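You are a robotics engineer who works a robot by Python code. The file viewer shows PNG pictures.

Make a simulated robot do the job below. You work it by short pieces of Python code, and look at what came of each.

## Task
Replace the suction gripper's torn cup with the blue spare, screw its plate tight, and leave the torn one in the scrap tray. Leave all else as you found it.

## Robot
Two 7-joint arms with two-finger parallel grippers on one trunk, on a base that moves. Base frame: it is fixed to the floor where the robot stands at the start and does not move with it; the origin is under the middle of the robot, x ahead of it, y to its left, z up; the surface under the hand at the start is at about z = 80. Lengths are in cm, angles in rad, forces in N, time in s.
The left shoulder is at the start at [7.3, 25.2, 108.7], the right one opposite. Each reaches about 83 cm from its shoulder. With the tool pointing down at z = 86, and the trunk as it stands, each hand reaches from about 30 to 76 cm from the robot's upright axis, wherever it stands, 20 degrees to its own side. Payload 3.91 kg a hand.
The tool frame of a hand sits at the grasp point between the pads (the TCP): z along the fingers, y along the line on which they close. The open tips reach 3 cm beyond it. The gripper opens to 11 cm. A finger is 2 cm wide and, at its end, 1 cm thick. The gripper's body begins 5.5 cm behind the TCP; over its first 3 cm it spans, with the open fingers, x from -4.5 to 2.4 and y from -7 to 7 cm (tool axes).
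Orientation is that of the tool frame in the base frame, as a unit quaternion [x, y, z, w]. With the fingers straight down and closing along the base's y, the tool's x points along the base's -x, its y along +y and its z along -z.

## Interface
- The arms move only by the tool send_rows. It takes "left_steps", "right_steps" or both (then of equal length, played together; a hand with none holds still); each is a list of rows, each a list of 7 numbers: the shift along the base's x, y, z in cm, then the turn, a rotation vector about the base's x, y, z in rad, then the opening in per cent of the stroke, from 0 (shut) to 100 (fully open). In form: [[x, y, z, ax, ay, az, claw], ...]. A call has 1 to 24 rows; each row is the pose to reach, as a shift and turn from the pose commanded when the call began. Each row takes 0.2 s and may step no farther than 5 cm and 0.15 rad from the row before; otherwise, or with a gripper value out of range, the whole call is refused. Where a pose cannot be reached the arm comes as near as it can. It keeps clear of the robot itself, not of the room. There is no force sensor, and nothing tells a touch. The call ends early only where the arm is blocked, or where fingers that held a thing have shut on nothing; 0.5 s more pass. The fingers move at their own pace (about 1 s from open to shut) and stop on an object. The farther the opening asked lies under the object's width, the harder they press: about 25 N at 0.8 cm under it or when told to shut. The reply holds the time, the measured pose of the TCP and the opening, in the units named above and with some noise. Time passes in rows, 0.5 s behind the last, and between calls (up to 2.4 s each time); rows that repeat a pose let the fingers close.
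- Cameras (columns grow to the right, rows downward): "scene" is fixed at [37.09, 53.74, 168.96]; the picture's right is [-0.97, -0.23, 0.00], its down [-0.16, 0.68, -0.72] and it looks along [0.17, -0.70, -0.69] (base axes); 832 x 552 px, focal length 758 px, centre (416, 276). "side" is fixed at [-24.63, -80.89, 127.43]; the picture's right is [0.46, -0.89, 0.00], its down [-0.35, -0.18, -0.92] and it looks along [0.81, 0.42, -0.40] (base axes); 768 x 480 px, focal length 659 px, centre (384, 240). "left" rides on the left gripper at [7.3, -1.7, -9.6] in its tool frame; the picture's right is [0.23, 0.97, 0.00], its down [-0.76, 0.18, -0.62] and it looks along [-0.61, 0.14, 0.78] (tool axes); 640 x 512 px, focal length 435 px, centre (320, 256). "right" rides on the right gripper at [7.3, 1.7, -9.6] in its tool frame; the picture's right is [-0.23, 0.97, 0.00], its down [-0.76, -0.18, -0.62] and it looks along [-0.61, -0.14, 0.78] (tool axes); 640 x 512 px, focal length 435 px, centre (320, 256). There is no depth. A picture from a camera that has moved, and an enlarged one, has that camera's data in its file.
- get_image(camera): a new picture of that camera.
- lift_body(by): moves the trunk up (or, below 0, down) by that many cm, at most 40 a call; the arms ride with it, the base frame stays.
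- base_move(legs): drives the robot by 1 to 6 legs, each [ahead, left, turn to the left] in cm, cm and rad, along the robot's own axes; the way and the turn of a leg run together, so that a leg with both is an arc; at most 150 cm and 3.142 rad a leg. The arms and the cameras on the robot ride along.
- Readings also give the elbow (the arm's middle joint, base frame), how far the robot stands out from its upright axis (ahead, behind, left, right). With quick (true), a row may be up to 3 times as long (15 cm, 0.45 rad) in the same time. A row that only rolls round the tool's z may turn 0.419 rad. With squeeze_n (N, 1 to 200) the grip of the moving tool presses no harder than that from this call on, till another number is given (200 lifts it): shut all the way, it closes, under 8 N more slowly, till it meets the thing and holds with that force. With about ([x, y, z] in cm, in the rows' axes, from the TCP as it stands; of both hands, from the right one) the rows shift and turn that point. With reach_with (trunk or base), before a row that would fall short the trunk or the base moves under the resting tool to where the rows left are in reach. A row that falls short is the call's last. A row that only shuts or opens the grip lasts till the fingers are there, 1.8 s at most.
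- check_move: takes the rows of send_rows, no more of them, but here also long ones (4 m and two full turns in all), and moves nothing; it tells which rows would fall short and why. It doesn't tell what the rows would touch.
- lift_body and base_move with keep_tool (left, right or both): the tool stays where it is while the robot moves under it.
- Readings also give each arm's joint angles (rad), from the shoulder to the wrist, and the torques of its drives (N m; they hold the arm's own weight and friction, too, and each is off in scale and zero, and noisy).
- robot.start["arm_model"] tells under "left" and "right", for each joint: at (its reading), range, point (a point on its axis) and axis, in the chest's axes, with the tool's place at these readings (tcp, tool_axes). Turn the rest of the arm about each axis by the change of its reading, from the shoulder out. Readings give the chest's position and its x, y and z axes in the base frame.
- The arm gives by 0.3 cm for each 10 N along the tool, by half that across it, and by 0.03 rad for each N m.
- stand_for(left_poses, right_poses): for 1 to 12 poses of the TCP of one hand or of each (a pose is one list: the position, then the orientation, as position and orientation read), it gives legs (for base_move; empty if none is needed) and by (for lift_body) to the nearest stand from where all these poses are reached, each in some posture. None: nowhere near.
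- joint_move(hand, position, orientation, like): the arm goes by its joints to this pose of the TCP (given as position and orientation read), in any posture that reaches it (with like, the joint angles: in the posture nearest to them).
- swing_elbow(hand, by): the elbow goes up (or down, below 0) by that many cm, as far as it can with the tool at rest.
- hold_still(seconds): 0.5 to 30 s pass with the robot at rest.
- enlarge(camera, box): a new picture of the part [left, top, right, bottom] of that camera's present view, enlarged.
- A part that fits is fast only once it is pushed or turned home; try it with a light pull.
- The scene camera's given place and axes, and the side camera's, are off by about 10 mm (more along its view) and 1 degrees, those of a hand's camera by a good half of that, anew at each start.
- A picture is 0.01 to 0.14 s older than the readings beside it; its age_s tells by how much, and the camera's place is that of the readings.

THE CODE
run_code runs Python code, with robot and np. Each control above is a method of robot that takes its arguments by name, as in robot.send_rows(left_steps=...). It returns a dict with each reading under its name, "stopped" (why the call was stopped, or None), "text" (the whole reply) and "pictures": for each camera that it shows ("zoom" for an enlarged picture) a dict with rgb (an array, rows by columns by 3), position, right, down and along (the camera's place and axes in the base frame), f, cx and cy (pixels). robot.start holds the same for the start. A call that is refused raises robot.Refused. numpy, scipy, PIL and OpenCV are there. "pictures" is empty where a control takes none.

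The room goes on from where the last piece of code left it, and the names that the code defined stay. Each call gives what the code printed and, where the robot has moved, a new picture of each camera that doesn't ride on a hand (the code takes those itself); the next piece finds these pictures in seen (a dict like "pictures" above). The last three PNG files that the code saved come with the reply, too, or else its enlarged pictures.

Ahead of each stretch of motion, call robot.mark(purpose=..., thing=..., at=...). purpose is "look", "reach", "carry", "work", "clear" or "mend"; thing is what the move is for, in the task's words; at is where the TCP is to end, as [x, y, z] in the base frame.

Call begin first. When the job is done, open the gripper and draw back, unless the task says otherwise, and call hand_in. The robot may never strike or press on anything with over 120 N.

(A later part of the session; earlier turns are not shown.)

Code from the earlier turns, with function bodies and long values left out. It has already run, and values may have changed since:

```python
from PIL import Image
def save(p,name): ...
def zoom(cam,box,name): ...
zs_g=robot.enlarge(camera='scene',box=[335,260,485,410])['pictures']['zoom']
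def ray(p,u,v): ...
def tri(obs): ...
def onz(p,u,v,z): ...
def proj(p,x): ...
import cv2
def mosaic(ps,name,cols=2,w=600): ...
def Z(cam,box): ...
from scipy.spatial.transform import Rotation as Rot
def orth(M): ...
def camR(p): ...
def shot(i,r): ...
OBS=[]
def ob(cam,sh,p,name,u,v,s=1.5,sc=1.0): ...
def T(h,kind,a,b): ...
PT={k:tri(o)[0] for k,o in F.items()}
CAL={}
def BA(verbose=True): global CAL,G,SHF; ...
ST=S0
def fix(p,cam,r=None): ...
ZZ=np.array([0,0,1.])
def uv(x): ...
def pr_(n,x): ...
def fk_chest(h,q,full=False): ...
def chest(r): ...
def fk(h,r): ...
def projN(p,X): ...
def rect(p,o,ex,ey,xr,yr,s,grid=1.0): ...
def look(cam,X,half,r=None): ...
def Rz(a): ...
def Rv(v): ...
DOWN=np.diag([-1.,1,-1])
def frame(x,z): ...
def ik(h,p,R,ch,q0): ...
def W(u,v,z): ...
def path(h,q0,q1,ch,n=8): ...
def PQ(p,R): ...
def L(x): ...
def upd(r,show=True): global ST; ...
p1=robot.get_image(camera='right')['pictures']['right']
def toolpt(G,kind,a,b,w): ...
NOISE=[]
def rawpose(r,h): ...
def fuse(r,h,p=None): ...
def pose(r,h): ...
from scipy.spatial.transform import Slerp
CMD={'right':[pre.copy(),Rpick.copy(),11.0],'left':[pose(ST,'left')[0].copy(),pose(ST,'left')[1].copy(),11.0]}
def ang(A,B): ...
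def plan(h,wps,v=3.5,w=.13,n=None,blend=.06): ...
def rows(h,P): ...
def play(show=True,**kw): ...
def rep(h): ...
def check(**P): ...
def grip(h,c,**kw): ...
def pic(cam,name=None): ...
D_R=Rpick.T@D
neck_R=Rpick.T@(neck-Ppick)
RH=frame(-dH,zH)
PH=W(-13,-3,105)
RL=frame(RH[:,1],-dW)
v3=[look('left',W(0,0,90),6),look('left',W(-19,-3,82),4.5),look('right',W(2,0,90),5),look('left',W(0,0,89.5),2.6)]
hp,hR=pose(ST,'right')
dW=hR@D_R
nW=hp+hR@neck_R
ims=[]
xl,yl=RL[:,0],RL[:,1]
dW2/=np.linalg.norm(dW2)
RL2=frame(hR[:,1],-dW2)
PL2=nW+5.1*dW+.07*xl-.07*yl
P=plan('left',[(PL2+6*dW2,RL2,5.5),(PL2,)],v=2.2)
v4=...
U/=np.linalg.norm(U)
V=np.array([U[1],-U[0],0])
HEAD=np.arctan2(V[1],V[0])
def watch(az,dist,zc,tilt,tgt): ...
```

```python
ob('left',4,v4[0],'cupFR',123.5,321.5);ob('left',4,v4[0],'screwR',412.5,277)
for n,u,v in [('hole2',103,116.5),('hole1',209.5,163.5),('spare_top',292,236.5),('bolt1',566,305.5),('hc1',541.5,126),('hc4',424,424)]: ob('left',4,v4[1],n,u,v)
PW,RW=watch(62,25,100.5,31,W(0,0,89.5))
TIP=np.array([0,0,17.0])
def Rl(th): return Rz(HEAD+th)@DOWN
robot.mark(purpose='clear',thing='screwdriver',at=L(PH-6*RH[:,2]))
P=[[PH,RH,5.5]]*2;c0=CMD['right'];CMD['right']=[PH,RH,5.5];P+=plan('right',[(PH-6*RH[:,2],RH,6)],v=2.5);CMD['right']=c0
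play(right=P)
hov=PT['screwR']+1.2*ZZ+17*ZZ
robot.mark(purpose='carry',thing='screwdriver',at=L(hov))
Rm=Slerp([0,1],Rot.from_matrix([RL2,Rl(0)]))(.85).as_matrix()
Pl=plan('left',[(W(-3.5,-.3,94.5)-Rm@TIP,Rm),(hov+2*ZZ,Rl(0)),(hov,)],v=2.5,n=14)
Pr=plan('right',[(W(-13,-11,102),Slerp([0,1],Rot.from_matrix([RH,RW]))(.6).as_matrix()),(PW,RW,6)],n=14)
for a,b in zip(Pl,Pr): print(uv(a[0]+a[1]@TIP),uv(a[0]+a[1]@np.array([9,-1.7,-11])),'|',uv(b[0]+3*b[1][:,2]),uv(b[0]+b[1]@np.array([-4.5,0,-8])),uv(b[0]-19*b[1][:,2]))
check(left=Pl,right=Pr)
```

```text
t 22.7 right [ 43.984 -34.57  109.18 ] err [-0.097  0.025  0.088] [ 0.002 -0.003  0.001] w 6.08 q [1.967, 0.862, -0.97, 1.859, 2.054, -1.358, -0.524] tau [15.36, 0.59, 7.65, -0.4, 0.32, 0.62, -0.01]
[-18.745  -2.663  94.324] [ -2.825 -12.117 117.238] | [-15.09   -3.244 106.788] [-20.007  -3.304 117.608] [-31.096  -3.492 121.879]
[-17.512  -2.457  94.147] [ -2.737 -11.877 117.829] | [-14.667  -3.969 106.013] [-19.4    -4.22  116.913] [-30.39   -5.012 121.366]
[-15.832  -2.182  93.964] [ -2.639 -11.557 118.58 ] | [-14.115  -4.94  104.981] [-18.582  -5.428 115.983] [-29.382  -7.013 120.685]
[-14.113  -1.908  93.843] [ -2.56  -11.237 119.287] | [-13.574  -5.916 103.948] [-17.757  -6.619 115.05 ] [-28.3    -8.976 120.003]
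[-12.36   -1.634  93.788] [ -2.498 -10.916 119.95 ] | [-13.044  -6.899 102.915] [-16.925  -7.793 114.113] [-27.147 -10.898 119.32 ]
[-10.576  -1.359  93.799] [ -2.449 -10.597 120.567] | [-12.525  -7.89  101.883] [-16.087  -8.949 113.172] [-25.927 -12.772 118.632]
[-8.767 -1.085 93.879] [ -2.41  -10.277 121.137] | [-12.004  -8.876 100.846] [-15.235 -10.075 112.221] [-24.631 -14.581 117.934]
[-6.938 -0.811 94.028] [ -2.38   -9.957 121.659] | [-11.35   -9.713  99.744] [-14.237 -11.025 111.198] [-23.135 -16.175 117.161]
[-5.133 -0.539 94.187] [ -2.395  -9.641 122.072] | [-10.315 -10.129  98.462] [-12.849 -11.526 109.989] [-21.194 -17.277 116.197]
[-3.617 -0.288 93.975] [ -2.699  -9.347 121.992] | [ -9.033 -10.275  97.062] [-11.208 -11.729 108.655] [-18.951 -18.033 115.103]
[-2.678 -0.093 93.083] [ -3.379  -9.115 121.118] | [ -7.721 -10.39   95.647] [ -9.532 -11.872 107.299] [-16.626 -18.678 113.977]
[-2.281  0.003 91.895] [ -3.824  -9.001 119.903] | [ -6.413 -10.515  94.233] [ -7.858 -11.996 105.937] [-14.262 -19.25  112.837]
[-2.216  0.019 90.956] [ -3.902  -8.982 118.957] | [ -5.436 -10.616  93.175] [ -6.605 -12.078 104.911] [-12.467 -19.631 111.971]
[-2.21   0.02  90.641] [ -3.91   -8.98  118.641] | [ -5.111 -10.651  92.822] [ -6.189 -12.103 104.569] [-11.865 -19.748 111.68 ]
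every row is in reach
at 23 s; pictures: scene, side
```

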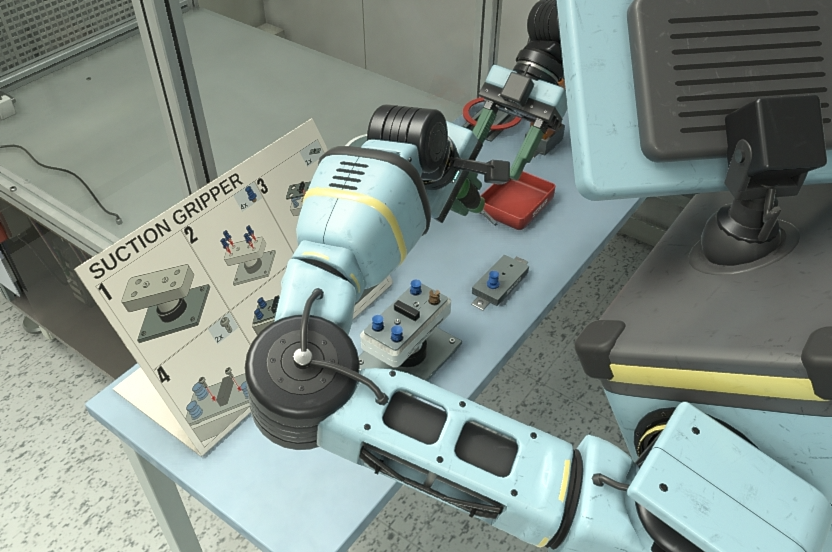

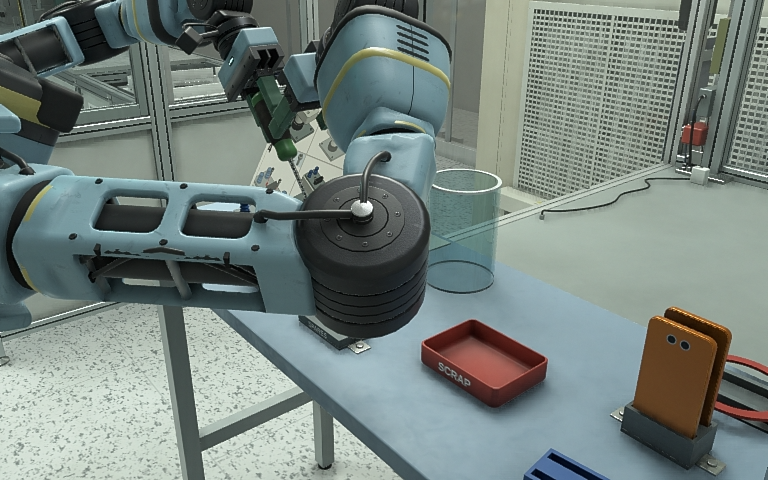

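```python
play(left=Pl,right=Pr);S5=ST;shot(5,ST)
def tipW(): 
    p,R=pose(ST,'left');return p+R@TIP
v5=[look('right',W(0,0,90),5),look('left',W(0,0,90),5.5),look('right',PT['screwR']+.8*ZZ,1.6),look('left',PT['screwR']+.5*ZZ,1.2)]
mosaic(v5,'a.png',w=640);mosaic([pic('right'),pic('left')],'b.png',w=640)
```

```text
t 25.9 left [ 52.963 -21.901 107.678] err [-0.011 -0.017  0.036] [-0.004  0.001  0.002] w 2.93 q [2.536, 0.185, -1.628, 1.372, 1.981, -1.672, 1.197] tau [19.64, 2.15, 6.81, -1.65, -0.05, 0.07, -0.09]
t 25.9 right [ 40.572 -20.62   95.414] err [ 0.04  -0.036  0.02 ] [ 0.003 -0.002  0.003] w 6.08 q [2.046, 0.501, -1.396, 2.377, 1.129, -1.518, 1.213] tau [13.6, 0.1, 7.42, -0.38, -0.4, 0.18, -0.06]
at 26 s; pictures: scene, side, a.png, b.png
```

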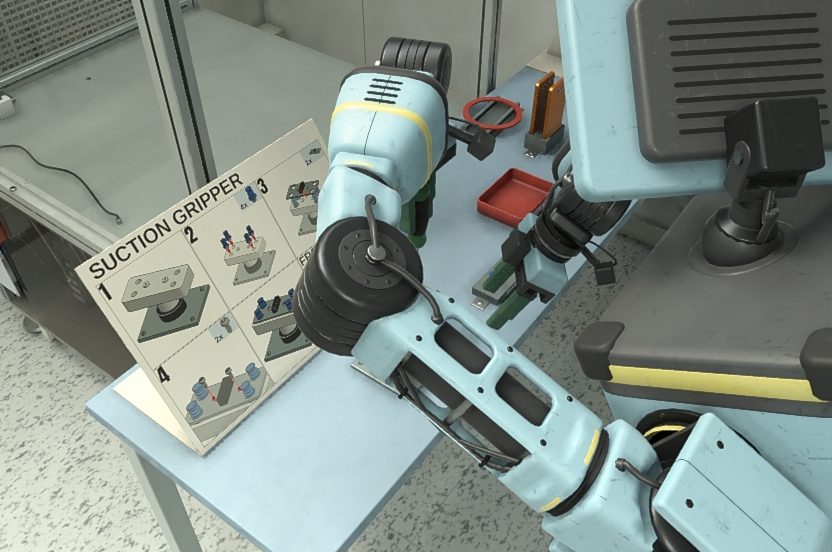

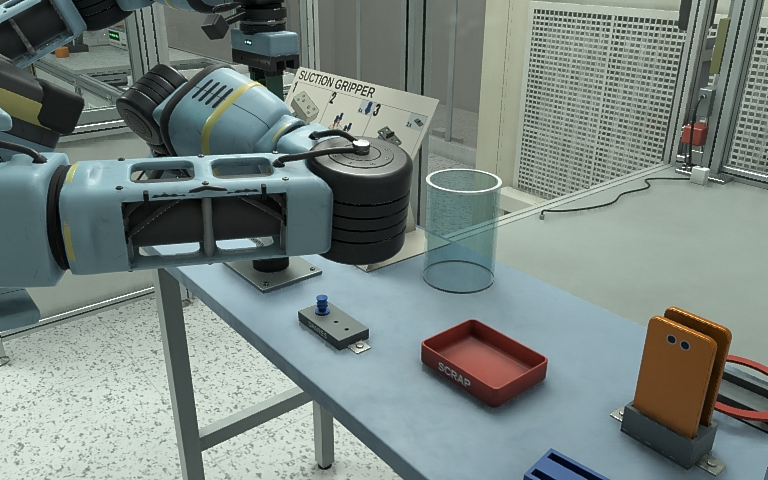

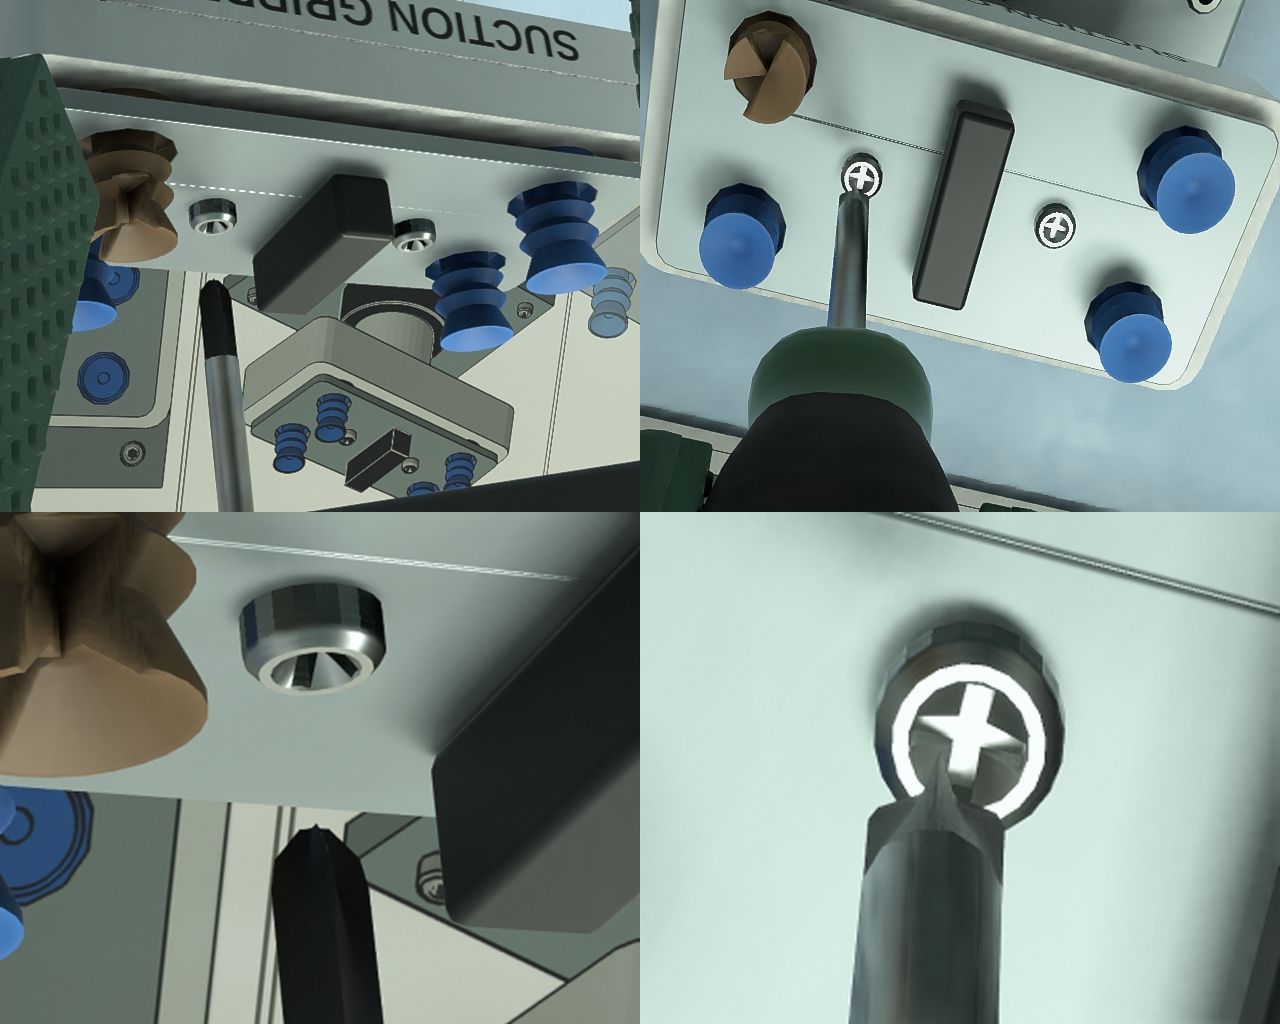

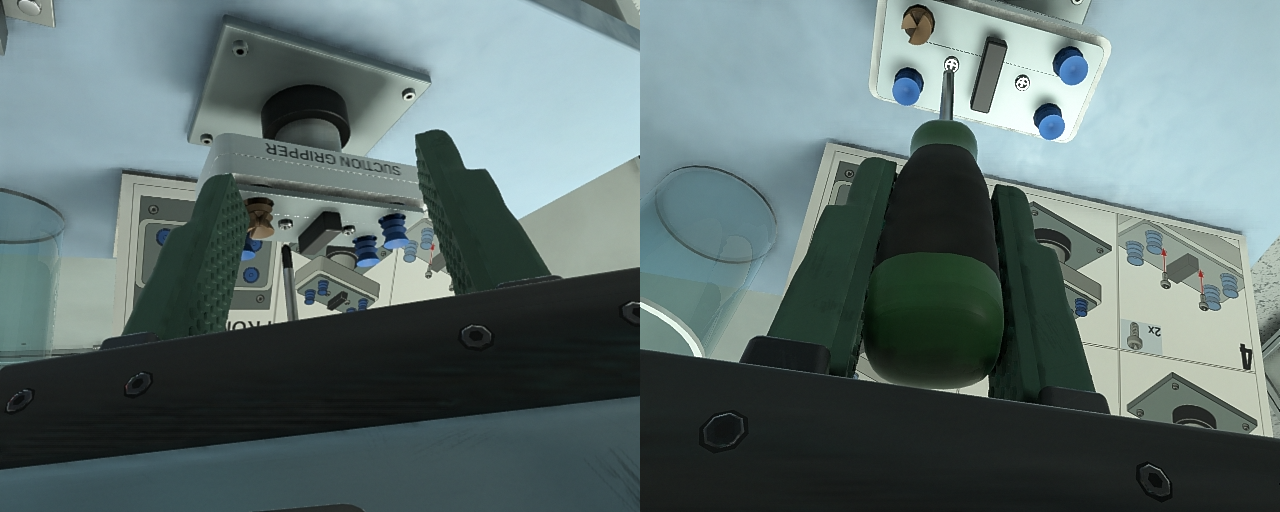

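```python
for n,u,v in [('cupFL',477,337),('cupNL',566,277.5),('screwL',415,240.5)]: ob('right',5,v5[0],n,u,v)
for n,u,v in [('cupFR',97,250.5),('cupFL',495.5,347),('cupNL',556,193),('screwL',414.5,229)]: ob('left',5,v5[1],n,u,v)
ob('right',5,v5[2],'screwR',316,158.5);ob('left',5,v5[3],'screwR',328.5,227.5)
ob('right',5,v5[2],'L:tipA',319,350,3);ob('left',5,v5[3],'L:tipA',296.5,302,4)
ob('right',5,v5[2],'L:tip',318,317,3);ob('left',5,v5[3],'L:tip',298.5,283.5,4)
PT['L:tipA']=TIP.copy();PT['L:tip']=TIP.copy()
BA()
for n in('screwL','screwR','cupFL','cupFR','cupNL'): print(n,uv(PT[n]))
for h in('left','right'):
    print(h,SHF[(5,h)][0]-CMD[h][0],Rot.from_matrix(SHF[(5,h)][1]@CMD[h][1].T).as_rotvec())
    A=np.array([[n[1]-n[2],n[1]-n[3],n[2]-n[3]] for n in NOISE if n[0]==h]);print(A.std(0),A.mean(0))
print(uv(SHF[(5,'left')][0]+SHF[(5,'left')][1]@PT['L:tip']))
```

```text
rms 0.38973524399847126
  bad ('right', 0, ('T', 'right', 'pad', -1, 1)) [-0.617  3.143]
scene [-1.184 -0.207 -0.369  0.008  0.007  0.004] [0.161 0.204 0.208 0.002 0.001 0.001]
side [-0.35  -0.138  0.634 -0.002  0.004 -0.005] [0.182 0.109 0.157 0.002 0.001 0.001]
left [-0.158  0.599  0.701  0.001  0.005 -0.005] [0.028 0.011 0.05  0.002 0.001 0.001]
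right [ 0.004 -0.21  -0.761 -0.009 -0.    -0.005] [0.028 0.013 0.052 0.002 0.001 0.001]
G [ 0.965  0.079  2.986  2.35   2.527  4.599 -6.433  0.548  1.631 -4.883]
L:tip [ 0.058 -0.004 16.982] [0.035 0.022 0.073]
L:tipA [ 0.035 -0.006 16.771] [0.035 0.022 0.072]
bFR [ 55.434 -26.872  81.153] [0.059 0.05  0.075]
bNL [ 52.216 -12.803  81.15 ] [0.057 0.058 0.074]
bNR [ 47.566 -23.387  81.153] [0.047 0.046 0.074]
bolt1 [ 44.724 -33.076  80.533] [0.041 0.034 0.071]
bolt2 [ 39.723 -44.426  80.538] [0.052 0.046 0.072]
cupFL [ 57.205 -16.401  90.856] [0.043 0.036 0.058]
cupFR [ 53.579 -24.634  90.858] [0.035 0.029 0.058]
cupNL [ 54.094 -15.036  90.856] [0.039 0.037 0.057]
hc1 [ 41.964 -33.193  81.563] [0.041 0.033 0.066]
hc2 [ 37.971 -42.289  81.557] [0.05  0.043 0.067]
hc3 [ 42.488 -44.303  81.557] [0.051 0.046 0.068]
hc4 [ 46.504 -35.189  81.557] [0.041 0.035 0.067]
hhole [ 52.898 -33.051  83.157] [0.047 0.04  0.075]
hole1 [ 41.91  -39.48   81.561] [0.045 0.039 0.067]
hole2 [ 40.901 -41.767  81.561] [0.046 0.041 0.067]
root [ 50.348 -41.516  81.111] [0.132 0.086 0.155]
screwL [ 54.767 -17.835  89.474] [0.04  0.033 0.066]
screwR [ 52.953 -21.852  89.577] [0.034 0.027 0.056]
spare_top [ 43.234 -36.461  83.967] [0.039 0.034 0.065]
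tip [ 47.836 -51.384  80.55 ] [0.061 0.06  0.087]
screwL [ 2.218  0.03  89.474]
screwR [-2.189 -0.012 89.577]
cupFL [ 4.512  1.685 90.856]
cupFR [-4.483  1.682 90.858]
cupNL [ 4.509 -1.713 90.856]
left [-0.018 -0.013  0.029] [-0.004  0.001  0.002]
[[0.069 0.08  0.053]
 [0.143 0.037 0.034]
 [0.121 0.097 0.075]] [[-0.083 -0.059 -0.054]
 [-0.024 -0.021 -0.002]
 [ 0.059  0.038  0.052]]
right [ 0.021 -0.042  0.011] [ 0.003 -0.002  0.003]
[[0.086 0.05  0.091]
 [0.09  0.073 0.081]
 [0.111 0.056 0.089]] [[-0.083  0.023  0.106]
 [ 0.023 -0.035  0.016]
 [ 0.106 -0.058 -0.09 ]]
[-2.305 -0.041 90.688]
at 26 s; pictures: none, as the robot has not moved
```

```python
TIP=np.array([.045,-.005,16.98])
WST={'right_fused':SHF[(5,'right')][:2]}
SR=PT['screwR'].copy();SL=PT['screwL'].copy()
def sideview(S,st=None,cam='right',z0=89.5,xr=(-.9,.9),yr=(-1.6,.8),s=160,grid=.2):
    o=np.r_[S[:2],z0];p=look(cam,o-ZZ*(yr[0]+yr[1])/2,max(xr[1],(yr[1]-yr[0])/2)*1.25,st or WST)
    e=np.cross(o-p['position'],ZZ);e/=np.linalg.norm(e)
    return rect(p,o,e,-ZZ,xr,yr,s,grid)
def topview(S,z,cam='left',st=None,h=.8,s=180,grid=.2):
    o=np.r_[S[:2],z];p=look(cam,o,h*1.5,st or ST)
    return rect(p,o,U,V,(-h,h),(-h,h),s,grid)
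def tile(ims,name,cols=4):
    h=max(i.shape[0] for i in ims);w=max(i.shape[1] for i in ims);n=len(ims);cols=min(cols,n)
    M=np.zeros((((n+cols-1)//cols)*h,cols*w,3),np.uint8)
    for k,i in enumerate(ims): M[(k//cols)*h:(k//cols)*h+i.shape[0],(k%cols)*w:(k%cols)*w+i.shape[1]]=i
    Image.fromarray(M).save(name)
LST={'left_fused':SHF[(5,'left')][:2]}
tile([sideview(SR,s=300,yr=(-1,.8)),sideview(SL,s=300,yr=(-1,.8)),topview(SR,89.55,st=LST,s=330),topview(SL,89.5,st=LST,s=330)],'a.png',2)
```

```text
at 26 s; pictures: a.png
```

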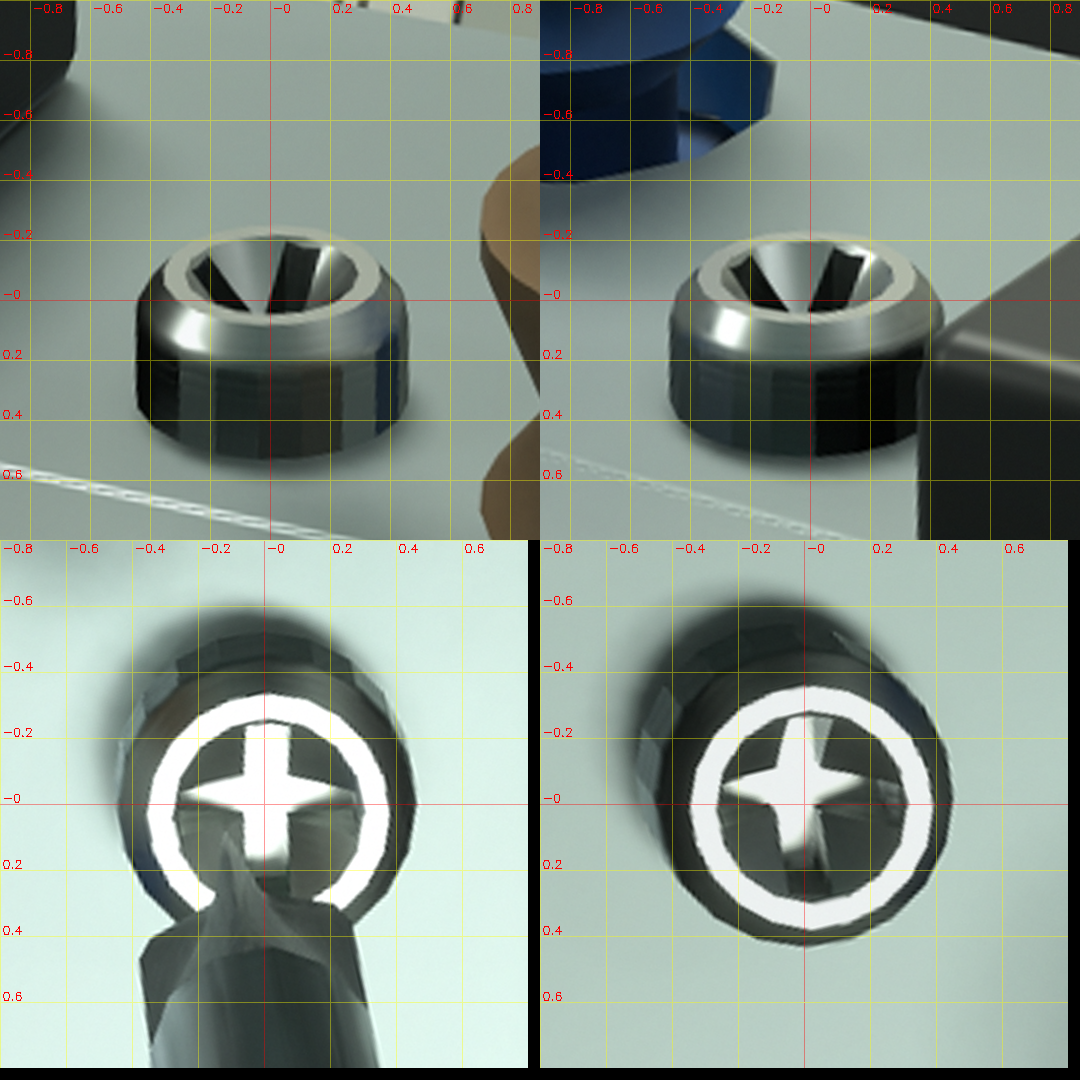

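```python
OBS[:]=[o for o in OBS if not(o[0]=='right' and o[1]==5 and o[2]=='screwL')]
ob('right',5,v5[0],'screwL',416,243.5)
SL[2]=SR[2]=89.58
OFF=SHF[(5,'left')][0]+SHF[(5,'left')][1]@TIP-(CMD['left'][0]+CMD['left'][1]@TIP);print(OFF)
def drv(S,z,deg):
    R=Rl(np.radians(deg));return [np.r_[S[:2],z]-OFF-R@TIP,R,0.]
robot.mark(purpose='work',thing='plate screw',at=L(drv(SR,89.05,-12)[0]))
play(left=[drv(SR,90.4,-7),drv(SR,90.0,-12),drv(SR,89.65,-12),drv(SR,89.35,-12),drv(SR,89.05,-12)])
print(uv(tipW()))
tile([sideview(SR,s=300,yr=(-1,.8)),topview(SR,89.58,s=330)],'a.png',2)
```

```text
[-0.039 -0.082  0.03 ]
t 27.1 left [ 53.055 -21.818 106.242] err [ 0.024 -0.026  0.242] [-0.005  0.    -0.003] w 2.93 q [2.492, 0.197, -1.606, 1.4, 1.937, -1.669, 1.002] tau [17.67, 1.45, 5.4, -0.82, 0.04, 0.08, -0.02]
[-2.186  0.048 89.262]
at 27 s; pictures: scene, side, a.png
```

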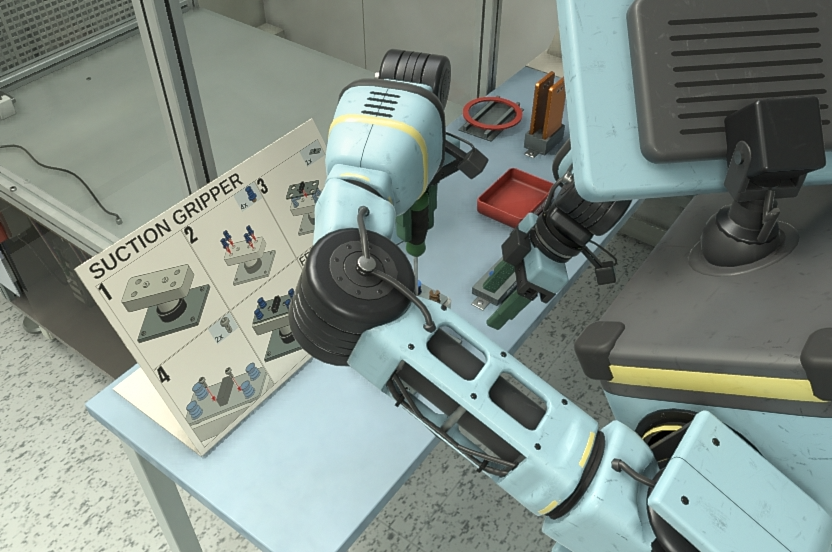

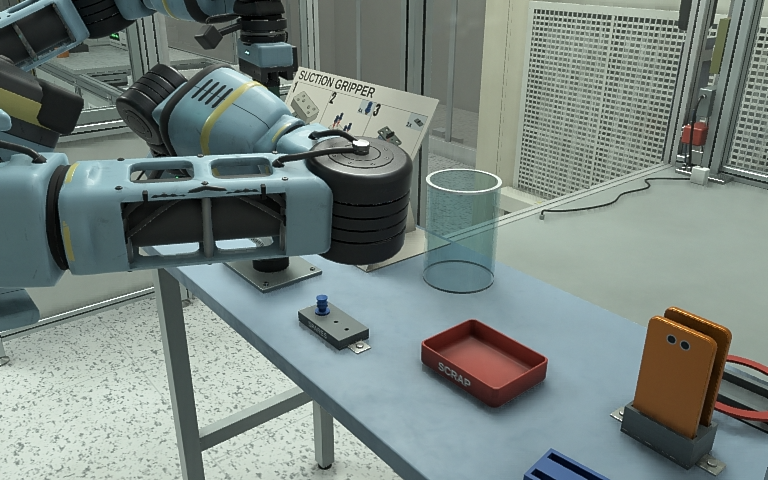

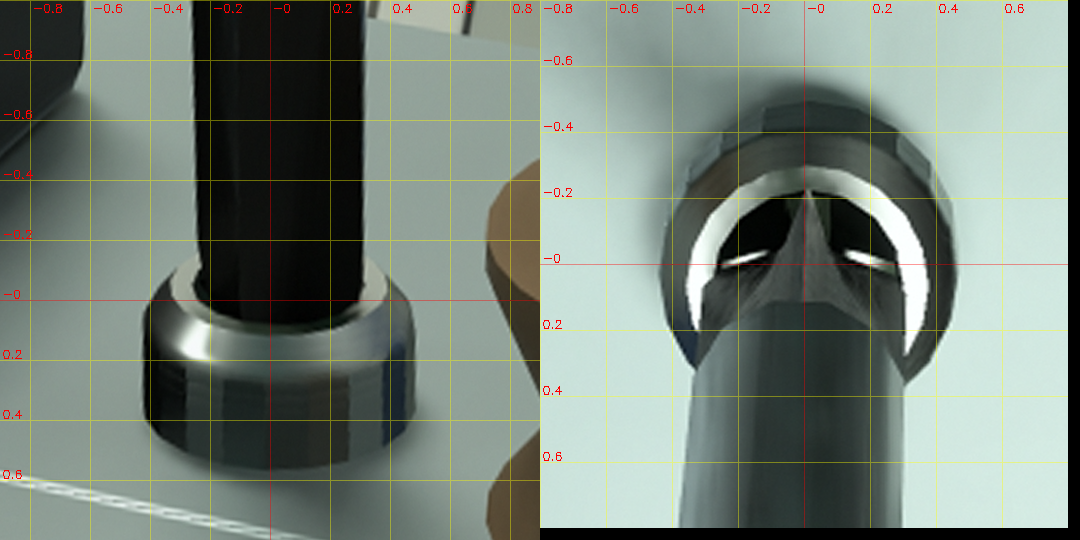

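```python
play(left=[drv(SR,88.9,a) for a in (-10,-3,5,13,21,29,37,45,53,61,69,75,78)])
print(uv(tipW()))
tile([sideview(SR,s=300,yr=(-1,.8)),topview(SR,89.58,s=330)],'a.png',2);pic('left','b.png');
```

```text
t 30.2 left [ 53.02  -21.702 106.291] err [0.006 0.028 0.441] [-0.005 -0.002 -0.004] w 2.93 q [2.621, 0.182, -1.794, 1.403, 2.087, -1.543, 2.513] tau [15.11, 1.28, 4.6, -1.47, -0.21, 0.08, 0.01]
[-2.13   0.044 89.312]
at 30 s; pictures: scene, side, a.png, b.png
```

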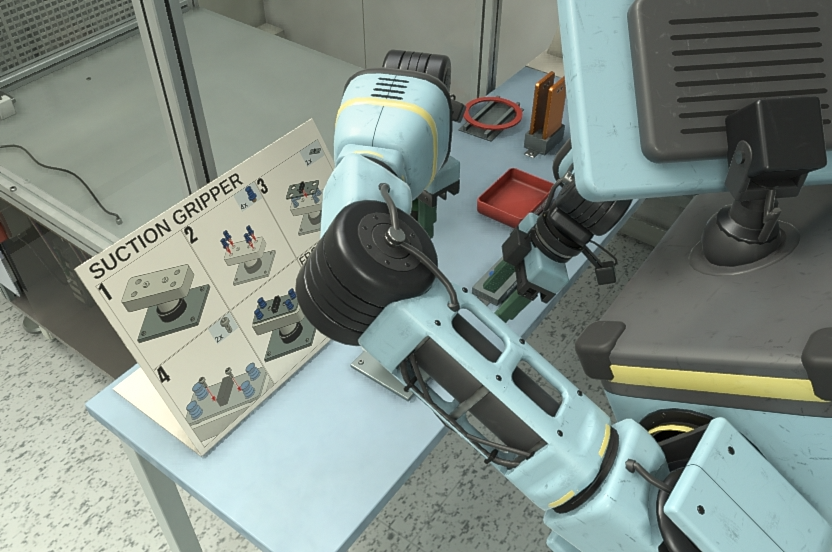

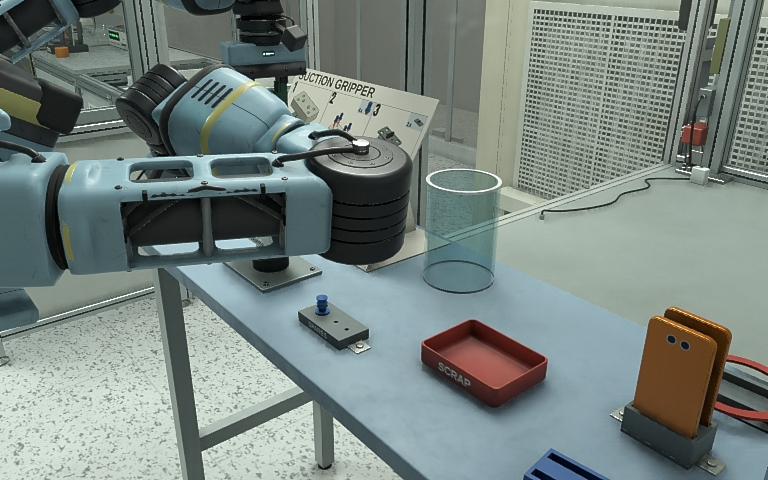

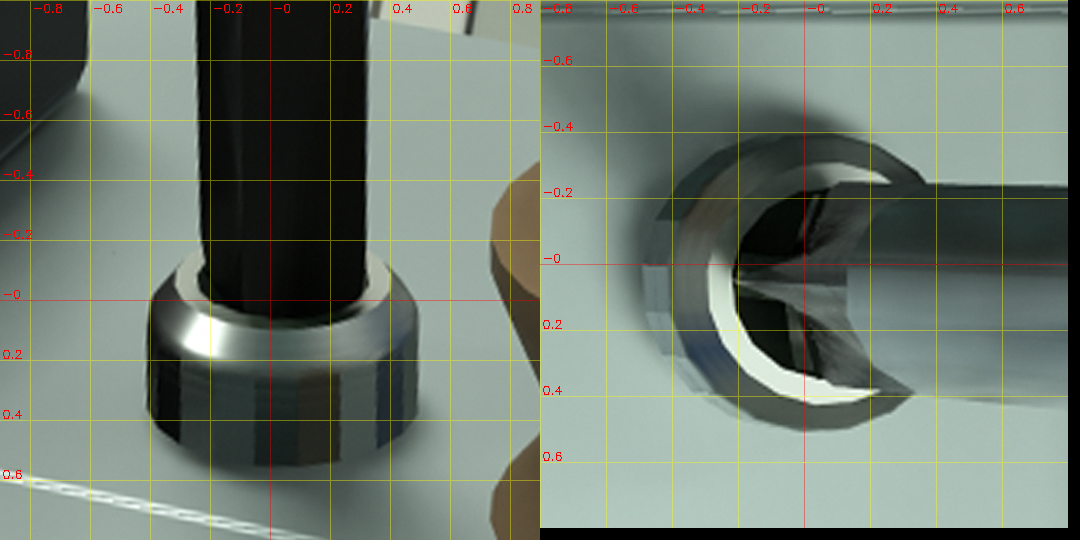

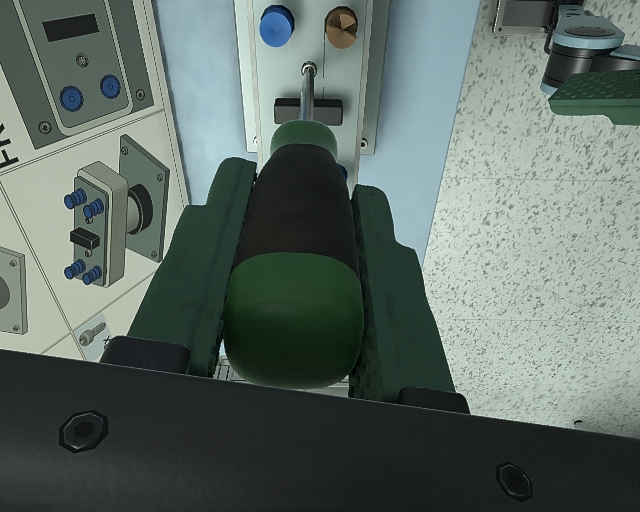

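```python
def gray(im): return cv2.cvtColor(im,cv2.COLOR_RGB2GRAY).astype(np.float32)
def boxof(p,cam='right'):
    s=p['f']/435.2;l=320-p['cx']/s;t=256-p['cy']/s;return [l,t,l+640/s,t+512/s]
REF=v5[0];WST0=WST
def register():
    global WST
    q=Z('right',boxof(REF));a=gray(REF['rgb']);b=gray(q['rgb'])
    x0,y0,x1,y1=250,14,600,66
    m=cv2.matchTemplate(np.pad(b,60,mode='edge')[:260],a[y0:y1,x0:x1],cv2.TM_CCOEFF_NORMED);_,mx,_,(i,j)=cv2.minMaxLoc(m)
    sub=lambda a,b,c:(a-c)/(2*(a-2*b+c))
    dx=i-60-x0+sub(*m[j,i-1:i+2]);dy=j-60-y0+sub(*m[j-1:j+2,i])
    f=fix(REF,'right',WST0);k=(W(0,-3.4,87.5)-f['position'])@f['along']/f['f']
    hp,hR=WST0['right_fused'];WST={'right_fused':(hp-k*(dx*f['right']+dy*f['down']),hR)}
    return round(float(dx*k),3),round(float(dy*k),3),round(mx,2)
print(register());ims=[sideview(SR,s=200,yr=(-1.2,.8))]
check(left=[drv(SR,90,a) for a in np.r_[90,100,108,np.linspace(80,-252,15)]])
def ramp(a,b,step=23.5):
    n=int(np.ceil(abs(b-a)/step+1));k=np.arange(n)+.5;v=np.minimum(1,np.minimum(k,n-k));return a+(b-a)*np.cumsum(v)/v.sum()
P=[drv(SR,89.5,78),drv(SR,90.1,78)]+[drv(SR,90.15,a) for a in ramp(78,-192)]
try: play(left=P)
except robot.Refused as e: print('refused',e)
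print(register(),uv(tipW()))
tile(ims+[sideview(SR,s=200,yr=(-1.2,.8)),topview(SR,89.6,s=240)],'a.png',3);pic('left','b.png');
```

```text
(-0.052, -0.017, 0.99)
left hand would fall short: row 12, 13, 14, 15, 16, 17 (row 12: joint 1, 7 at its end (1 is at the shoulder); short by 0.2 cm and 2.217 rad; another posture of the arm reaches the last pose; with reach_with the robot looks for a place from which the rows are in reach)
t 33.7 left [ 52.946 -21.718 107.16 ] err [-0.007  0.029  0.06 ] [-0.005  0.    -0.   ] w 2.93 q [2.412, 0.19, -1.468, 1.389, 1.843, -1.773, -2.11] tau [20.05, 1.99, 7.01, -0.57, -0.04, 0.04, 0.0]
(-0.021, -0.021, 0.98) [-2.154  0.006 90.18 ]
at 34 s; pictures: scene, side, a.png, b.png
```

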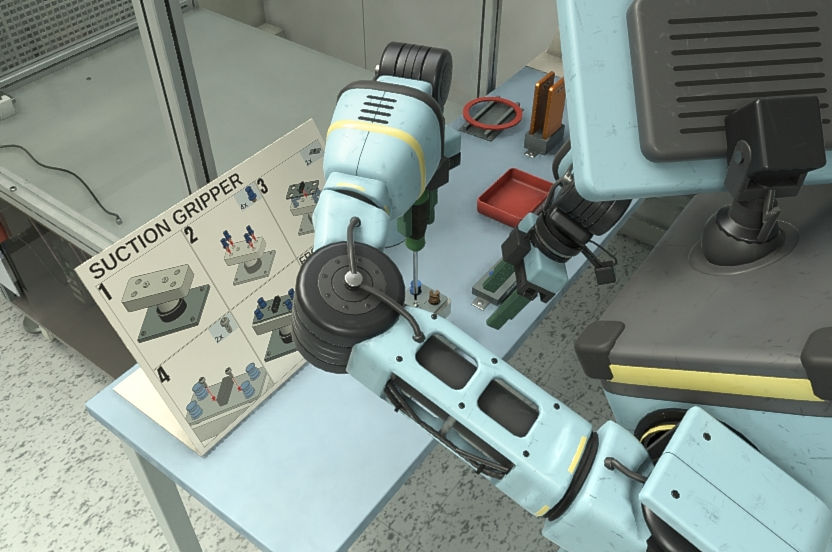

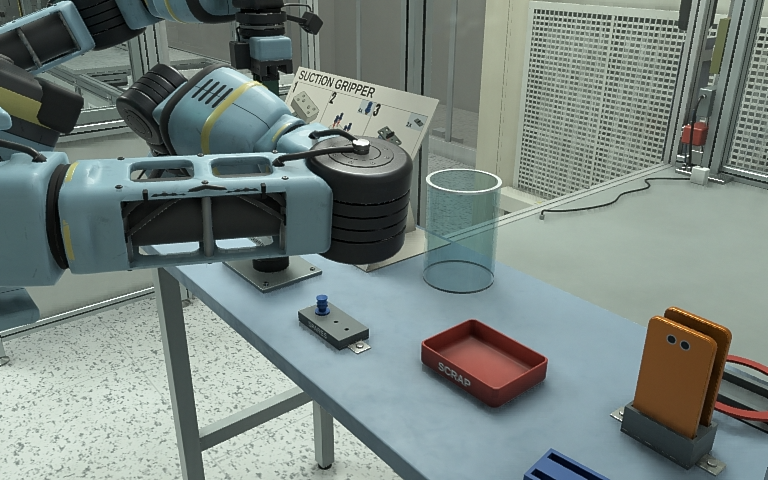

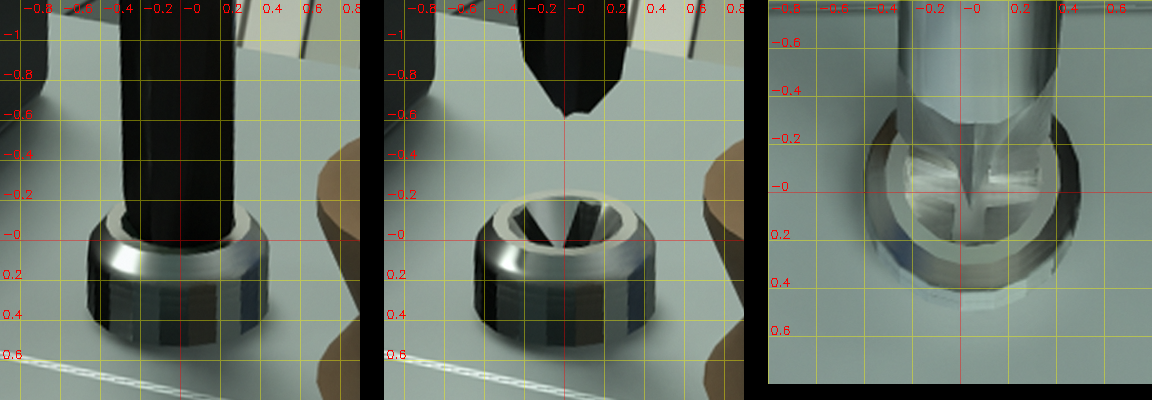

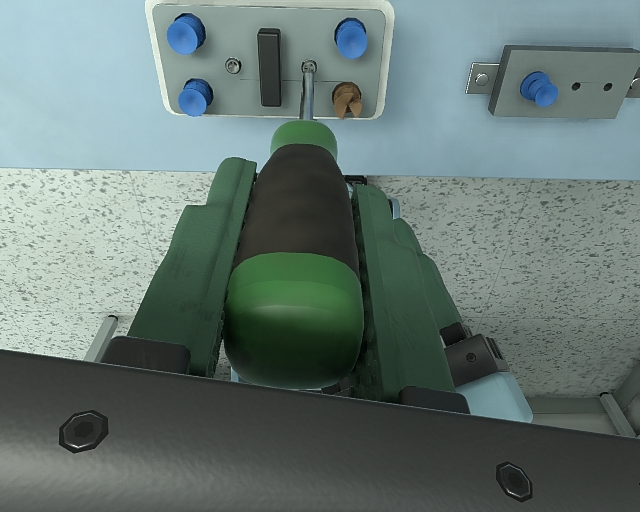

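```python
TM=gray(sideview(SR,s=200,yr=(-1.2,.8),grid=0))[185:300,85:275]   # head's top, at a rise of about 0.018
def rise(S):
    register();im=sideview(S,s=200,yr=(-1.8,.8),grid=0)
    m=cv2.matchTemplate(gray(im),TM,cv2.TM_CCOEFF_NORMED);_,mx,_,(i,j)=cv2.minMaxLoc(m)
    return round((305-j)/200+.018,3),round((i-85)/200,3),round(mx,2)
def loosen(S,h,a0=-192,a1=78,press=.25,pitch=.08):
    z=89.3+h;A=ramp(a0,a1);zz=z+pitch*(A-a0)/360
    play(left=[drv(S,z+.3,a0),drv(S,z-press*.6,a0),drv(S,z-press,a0)]+[drv(S,k-press,a) for k,a in zip(zz,A)]+[drv(S,zz[-1],a1),drv(S,zz[-1]+.75,a1)],show=False)
def wind(S,h,a0,a1): play(left=[drv(S,89.3+h+.75,a) for a in ramp(a0,a1)],show=False)
h=.018;ims=[]
for k in range(2):
    if k: wind(SR,h,78,-192)
    loosen(SR,h);m=rise(SR);print(ST['time_s'],m,uv(tipW()));h=m[0]
    ims+=[sideview(SR,s=180,yr=(-1.3,.7)),topview(SR,89.58+h,s=200)]
tile(ims,'a.png')
```

```text
37.7 (0.083, -0.005, 0.94) [-2.121  0.043 90.095]
44.8 (0.148, -0.005, 0.94) [-2.15   0.038 90.222]
at 45 s; pictures: scene, side, a.png
```

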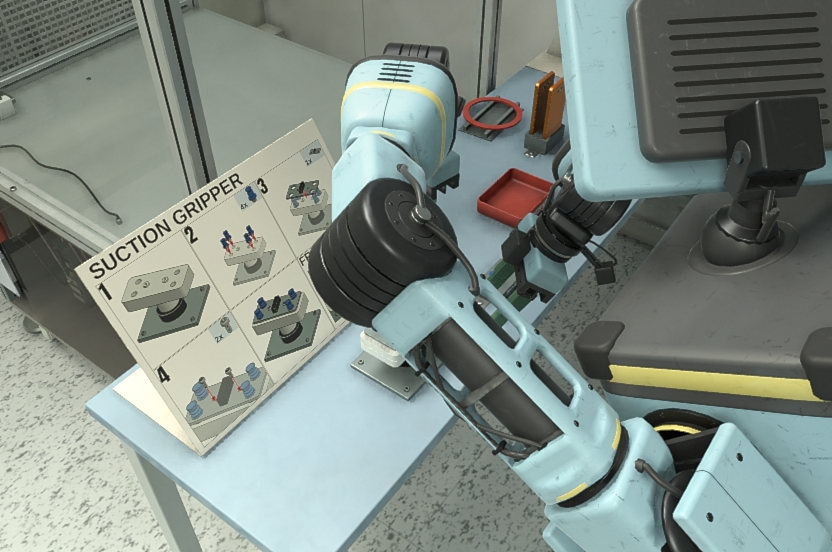

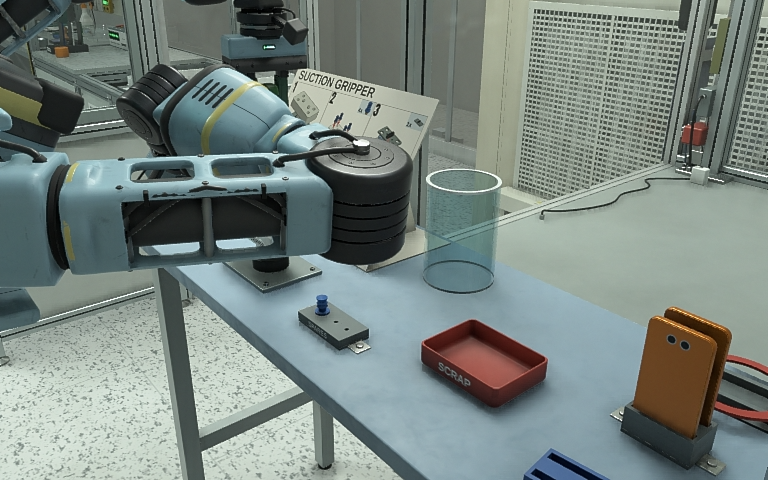

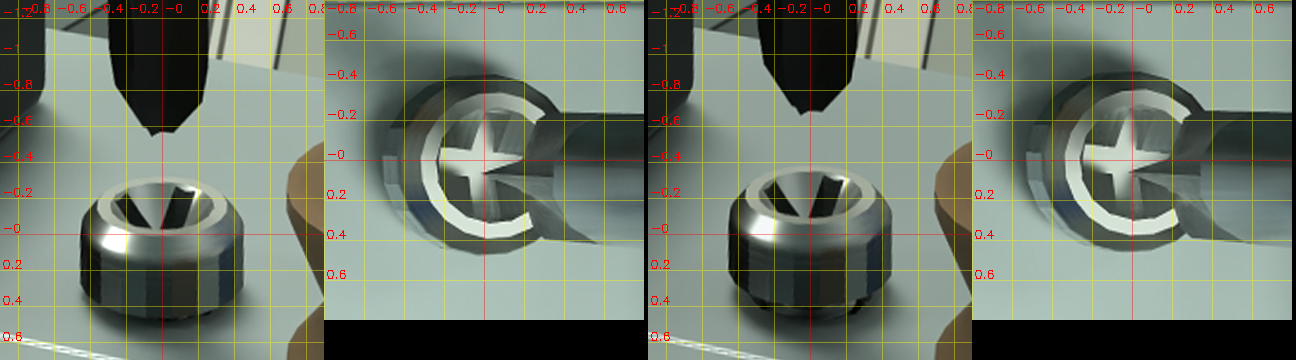

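```python
print(ST['left_joint angles']);OFF=OFF+.025*U
ims=[]
for k in range(4):
    wind(SR,h,78,-192);qa=ST['left_joint angles']
    loosen(SR,h,press=.2);m=rise(SR);print(ST['time_s'],m,uv(tipW()),qa,ST['left_joint angles'])
    ims+=[sideview(SR,s=180,yr=(-1.5,.6)),topview(SR,89.58+m[0],s=200)]
    ok=.045<m[0]-h<.08 and abs(m[1])<.02 and m[2]>.85;h=m[0]
    if not ok: break
tile(ims,'a.png')
```

```text
[2.714, 0.152, -1.908, 1.382, 2.204, -1.491, 2.459]
52.0 (0.198, -0.005, 0.94) [-2.076  0.043 90.201] [2.407, 0.187, -1.456, 1.386, 1.836, -1.785, -2.11] [2.717, 0.152, -1.911, 1.386, 2.206, -1.487, 2.463]
58.9 (0.263, -0.01, 0.94) [-2.171  0.118 90.312] [2.414, 0.183, -1.47, 1.381, 1.845, -1.78, -2.112] [2.704, 0.157, -1.888, 1.382, 2.187, -1.501, 2.464]
66.2 (0.328, -0.01, 0.93) [-2.205 -0.036 90.364] [2.395, 0.185, -1.44, 1.384, 1.82, -1.799, -2.101] [2.721, 0.152, -1.911, 1.382, 2.213, -1.487, 2.456]
73.3 (0.338, -0.04, 0.92) [-2.106  0.011 90.424] [2.41, 0.185, -1.459, 1.384, 1.838, -1.787, -2.108] [2.726, 0.148, -1.923, 1.381, 2.222, -1.48, 2.45]
at 73 s; pictures: scene, side, a.png
```

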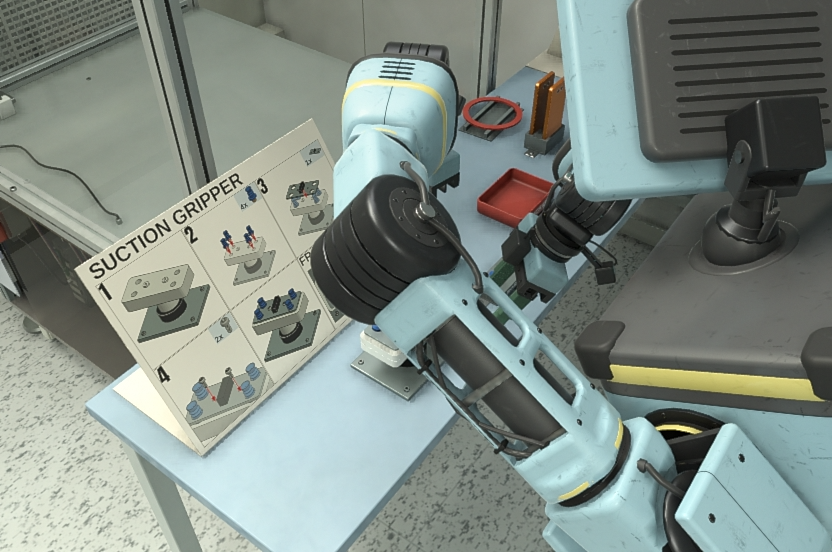

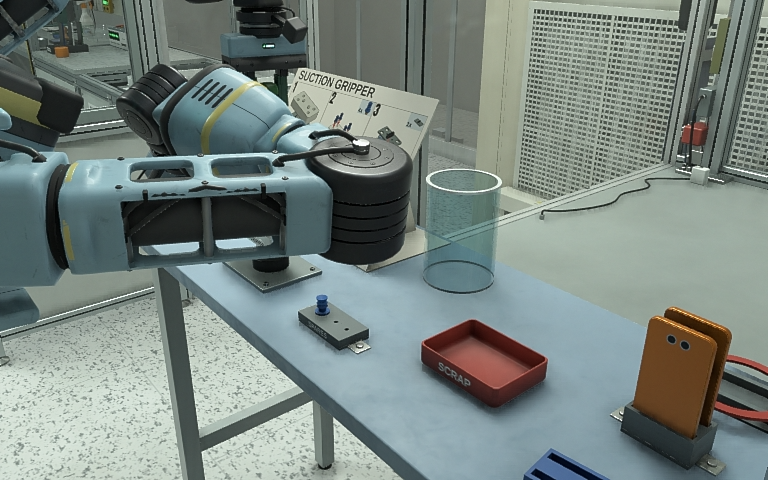

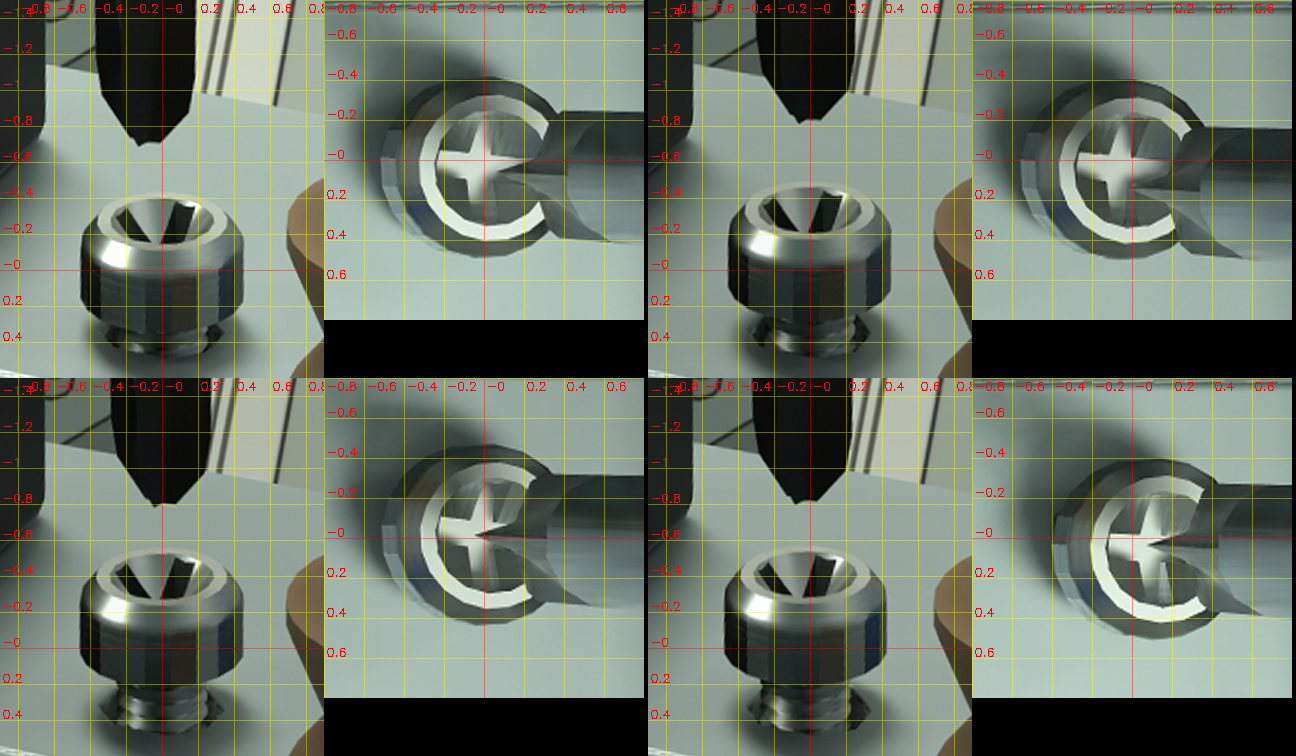

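```python
hR_=h
def hop(S1,z1,S2,z2,a0,a1,top=91.7):
    A=ramp(a0,a1);n=len(A);t=(np.arange(n)+1)/n
    s=np.clip((t-.1)/.75,0,1);s=s*s*(3-2*s)
    z=z1+(z2-z1)*t;z=z+(top-z)*np.minimum(1,1.25*np.sin(np.pi*t))
    return [drv(S1+(S2-S1)*k,zz,a) for k,zz,a in zip(s,z,A)]
robot.mark(purpose='work',thing='plate screw',at=L(drv(SL,89.0,-192)[0]))
play(left=hop(SR,90.4,SL,90.05,78,-192));print(rise(SL),uv(tipW()))
tile([sideview(SL,s=200,yr=(-1.2,.8)),topview(SL,89.58,s=240)],'a.png')
```

```text
Traceback (most recent call last):
  File "code31", line 9, in <module>
    play(left=hop(SR,90.4,SL,90.05,78,-192));print(rise(SL),uv(tipW()))
    ~~~~^^^^^^^^^^^^^^^^^^^^^^^^^^^^^^^^^^^^
  File "code17", line 30, in play
    r=robot.send_rows(**{h+'_steps':rows(h,P[h][i:i+24]) for h in P},**kw)
Refused: row 1 steps farther than a row can; nothing moved
at 73 s; pictures: scene, side
```

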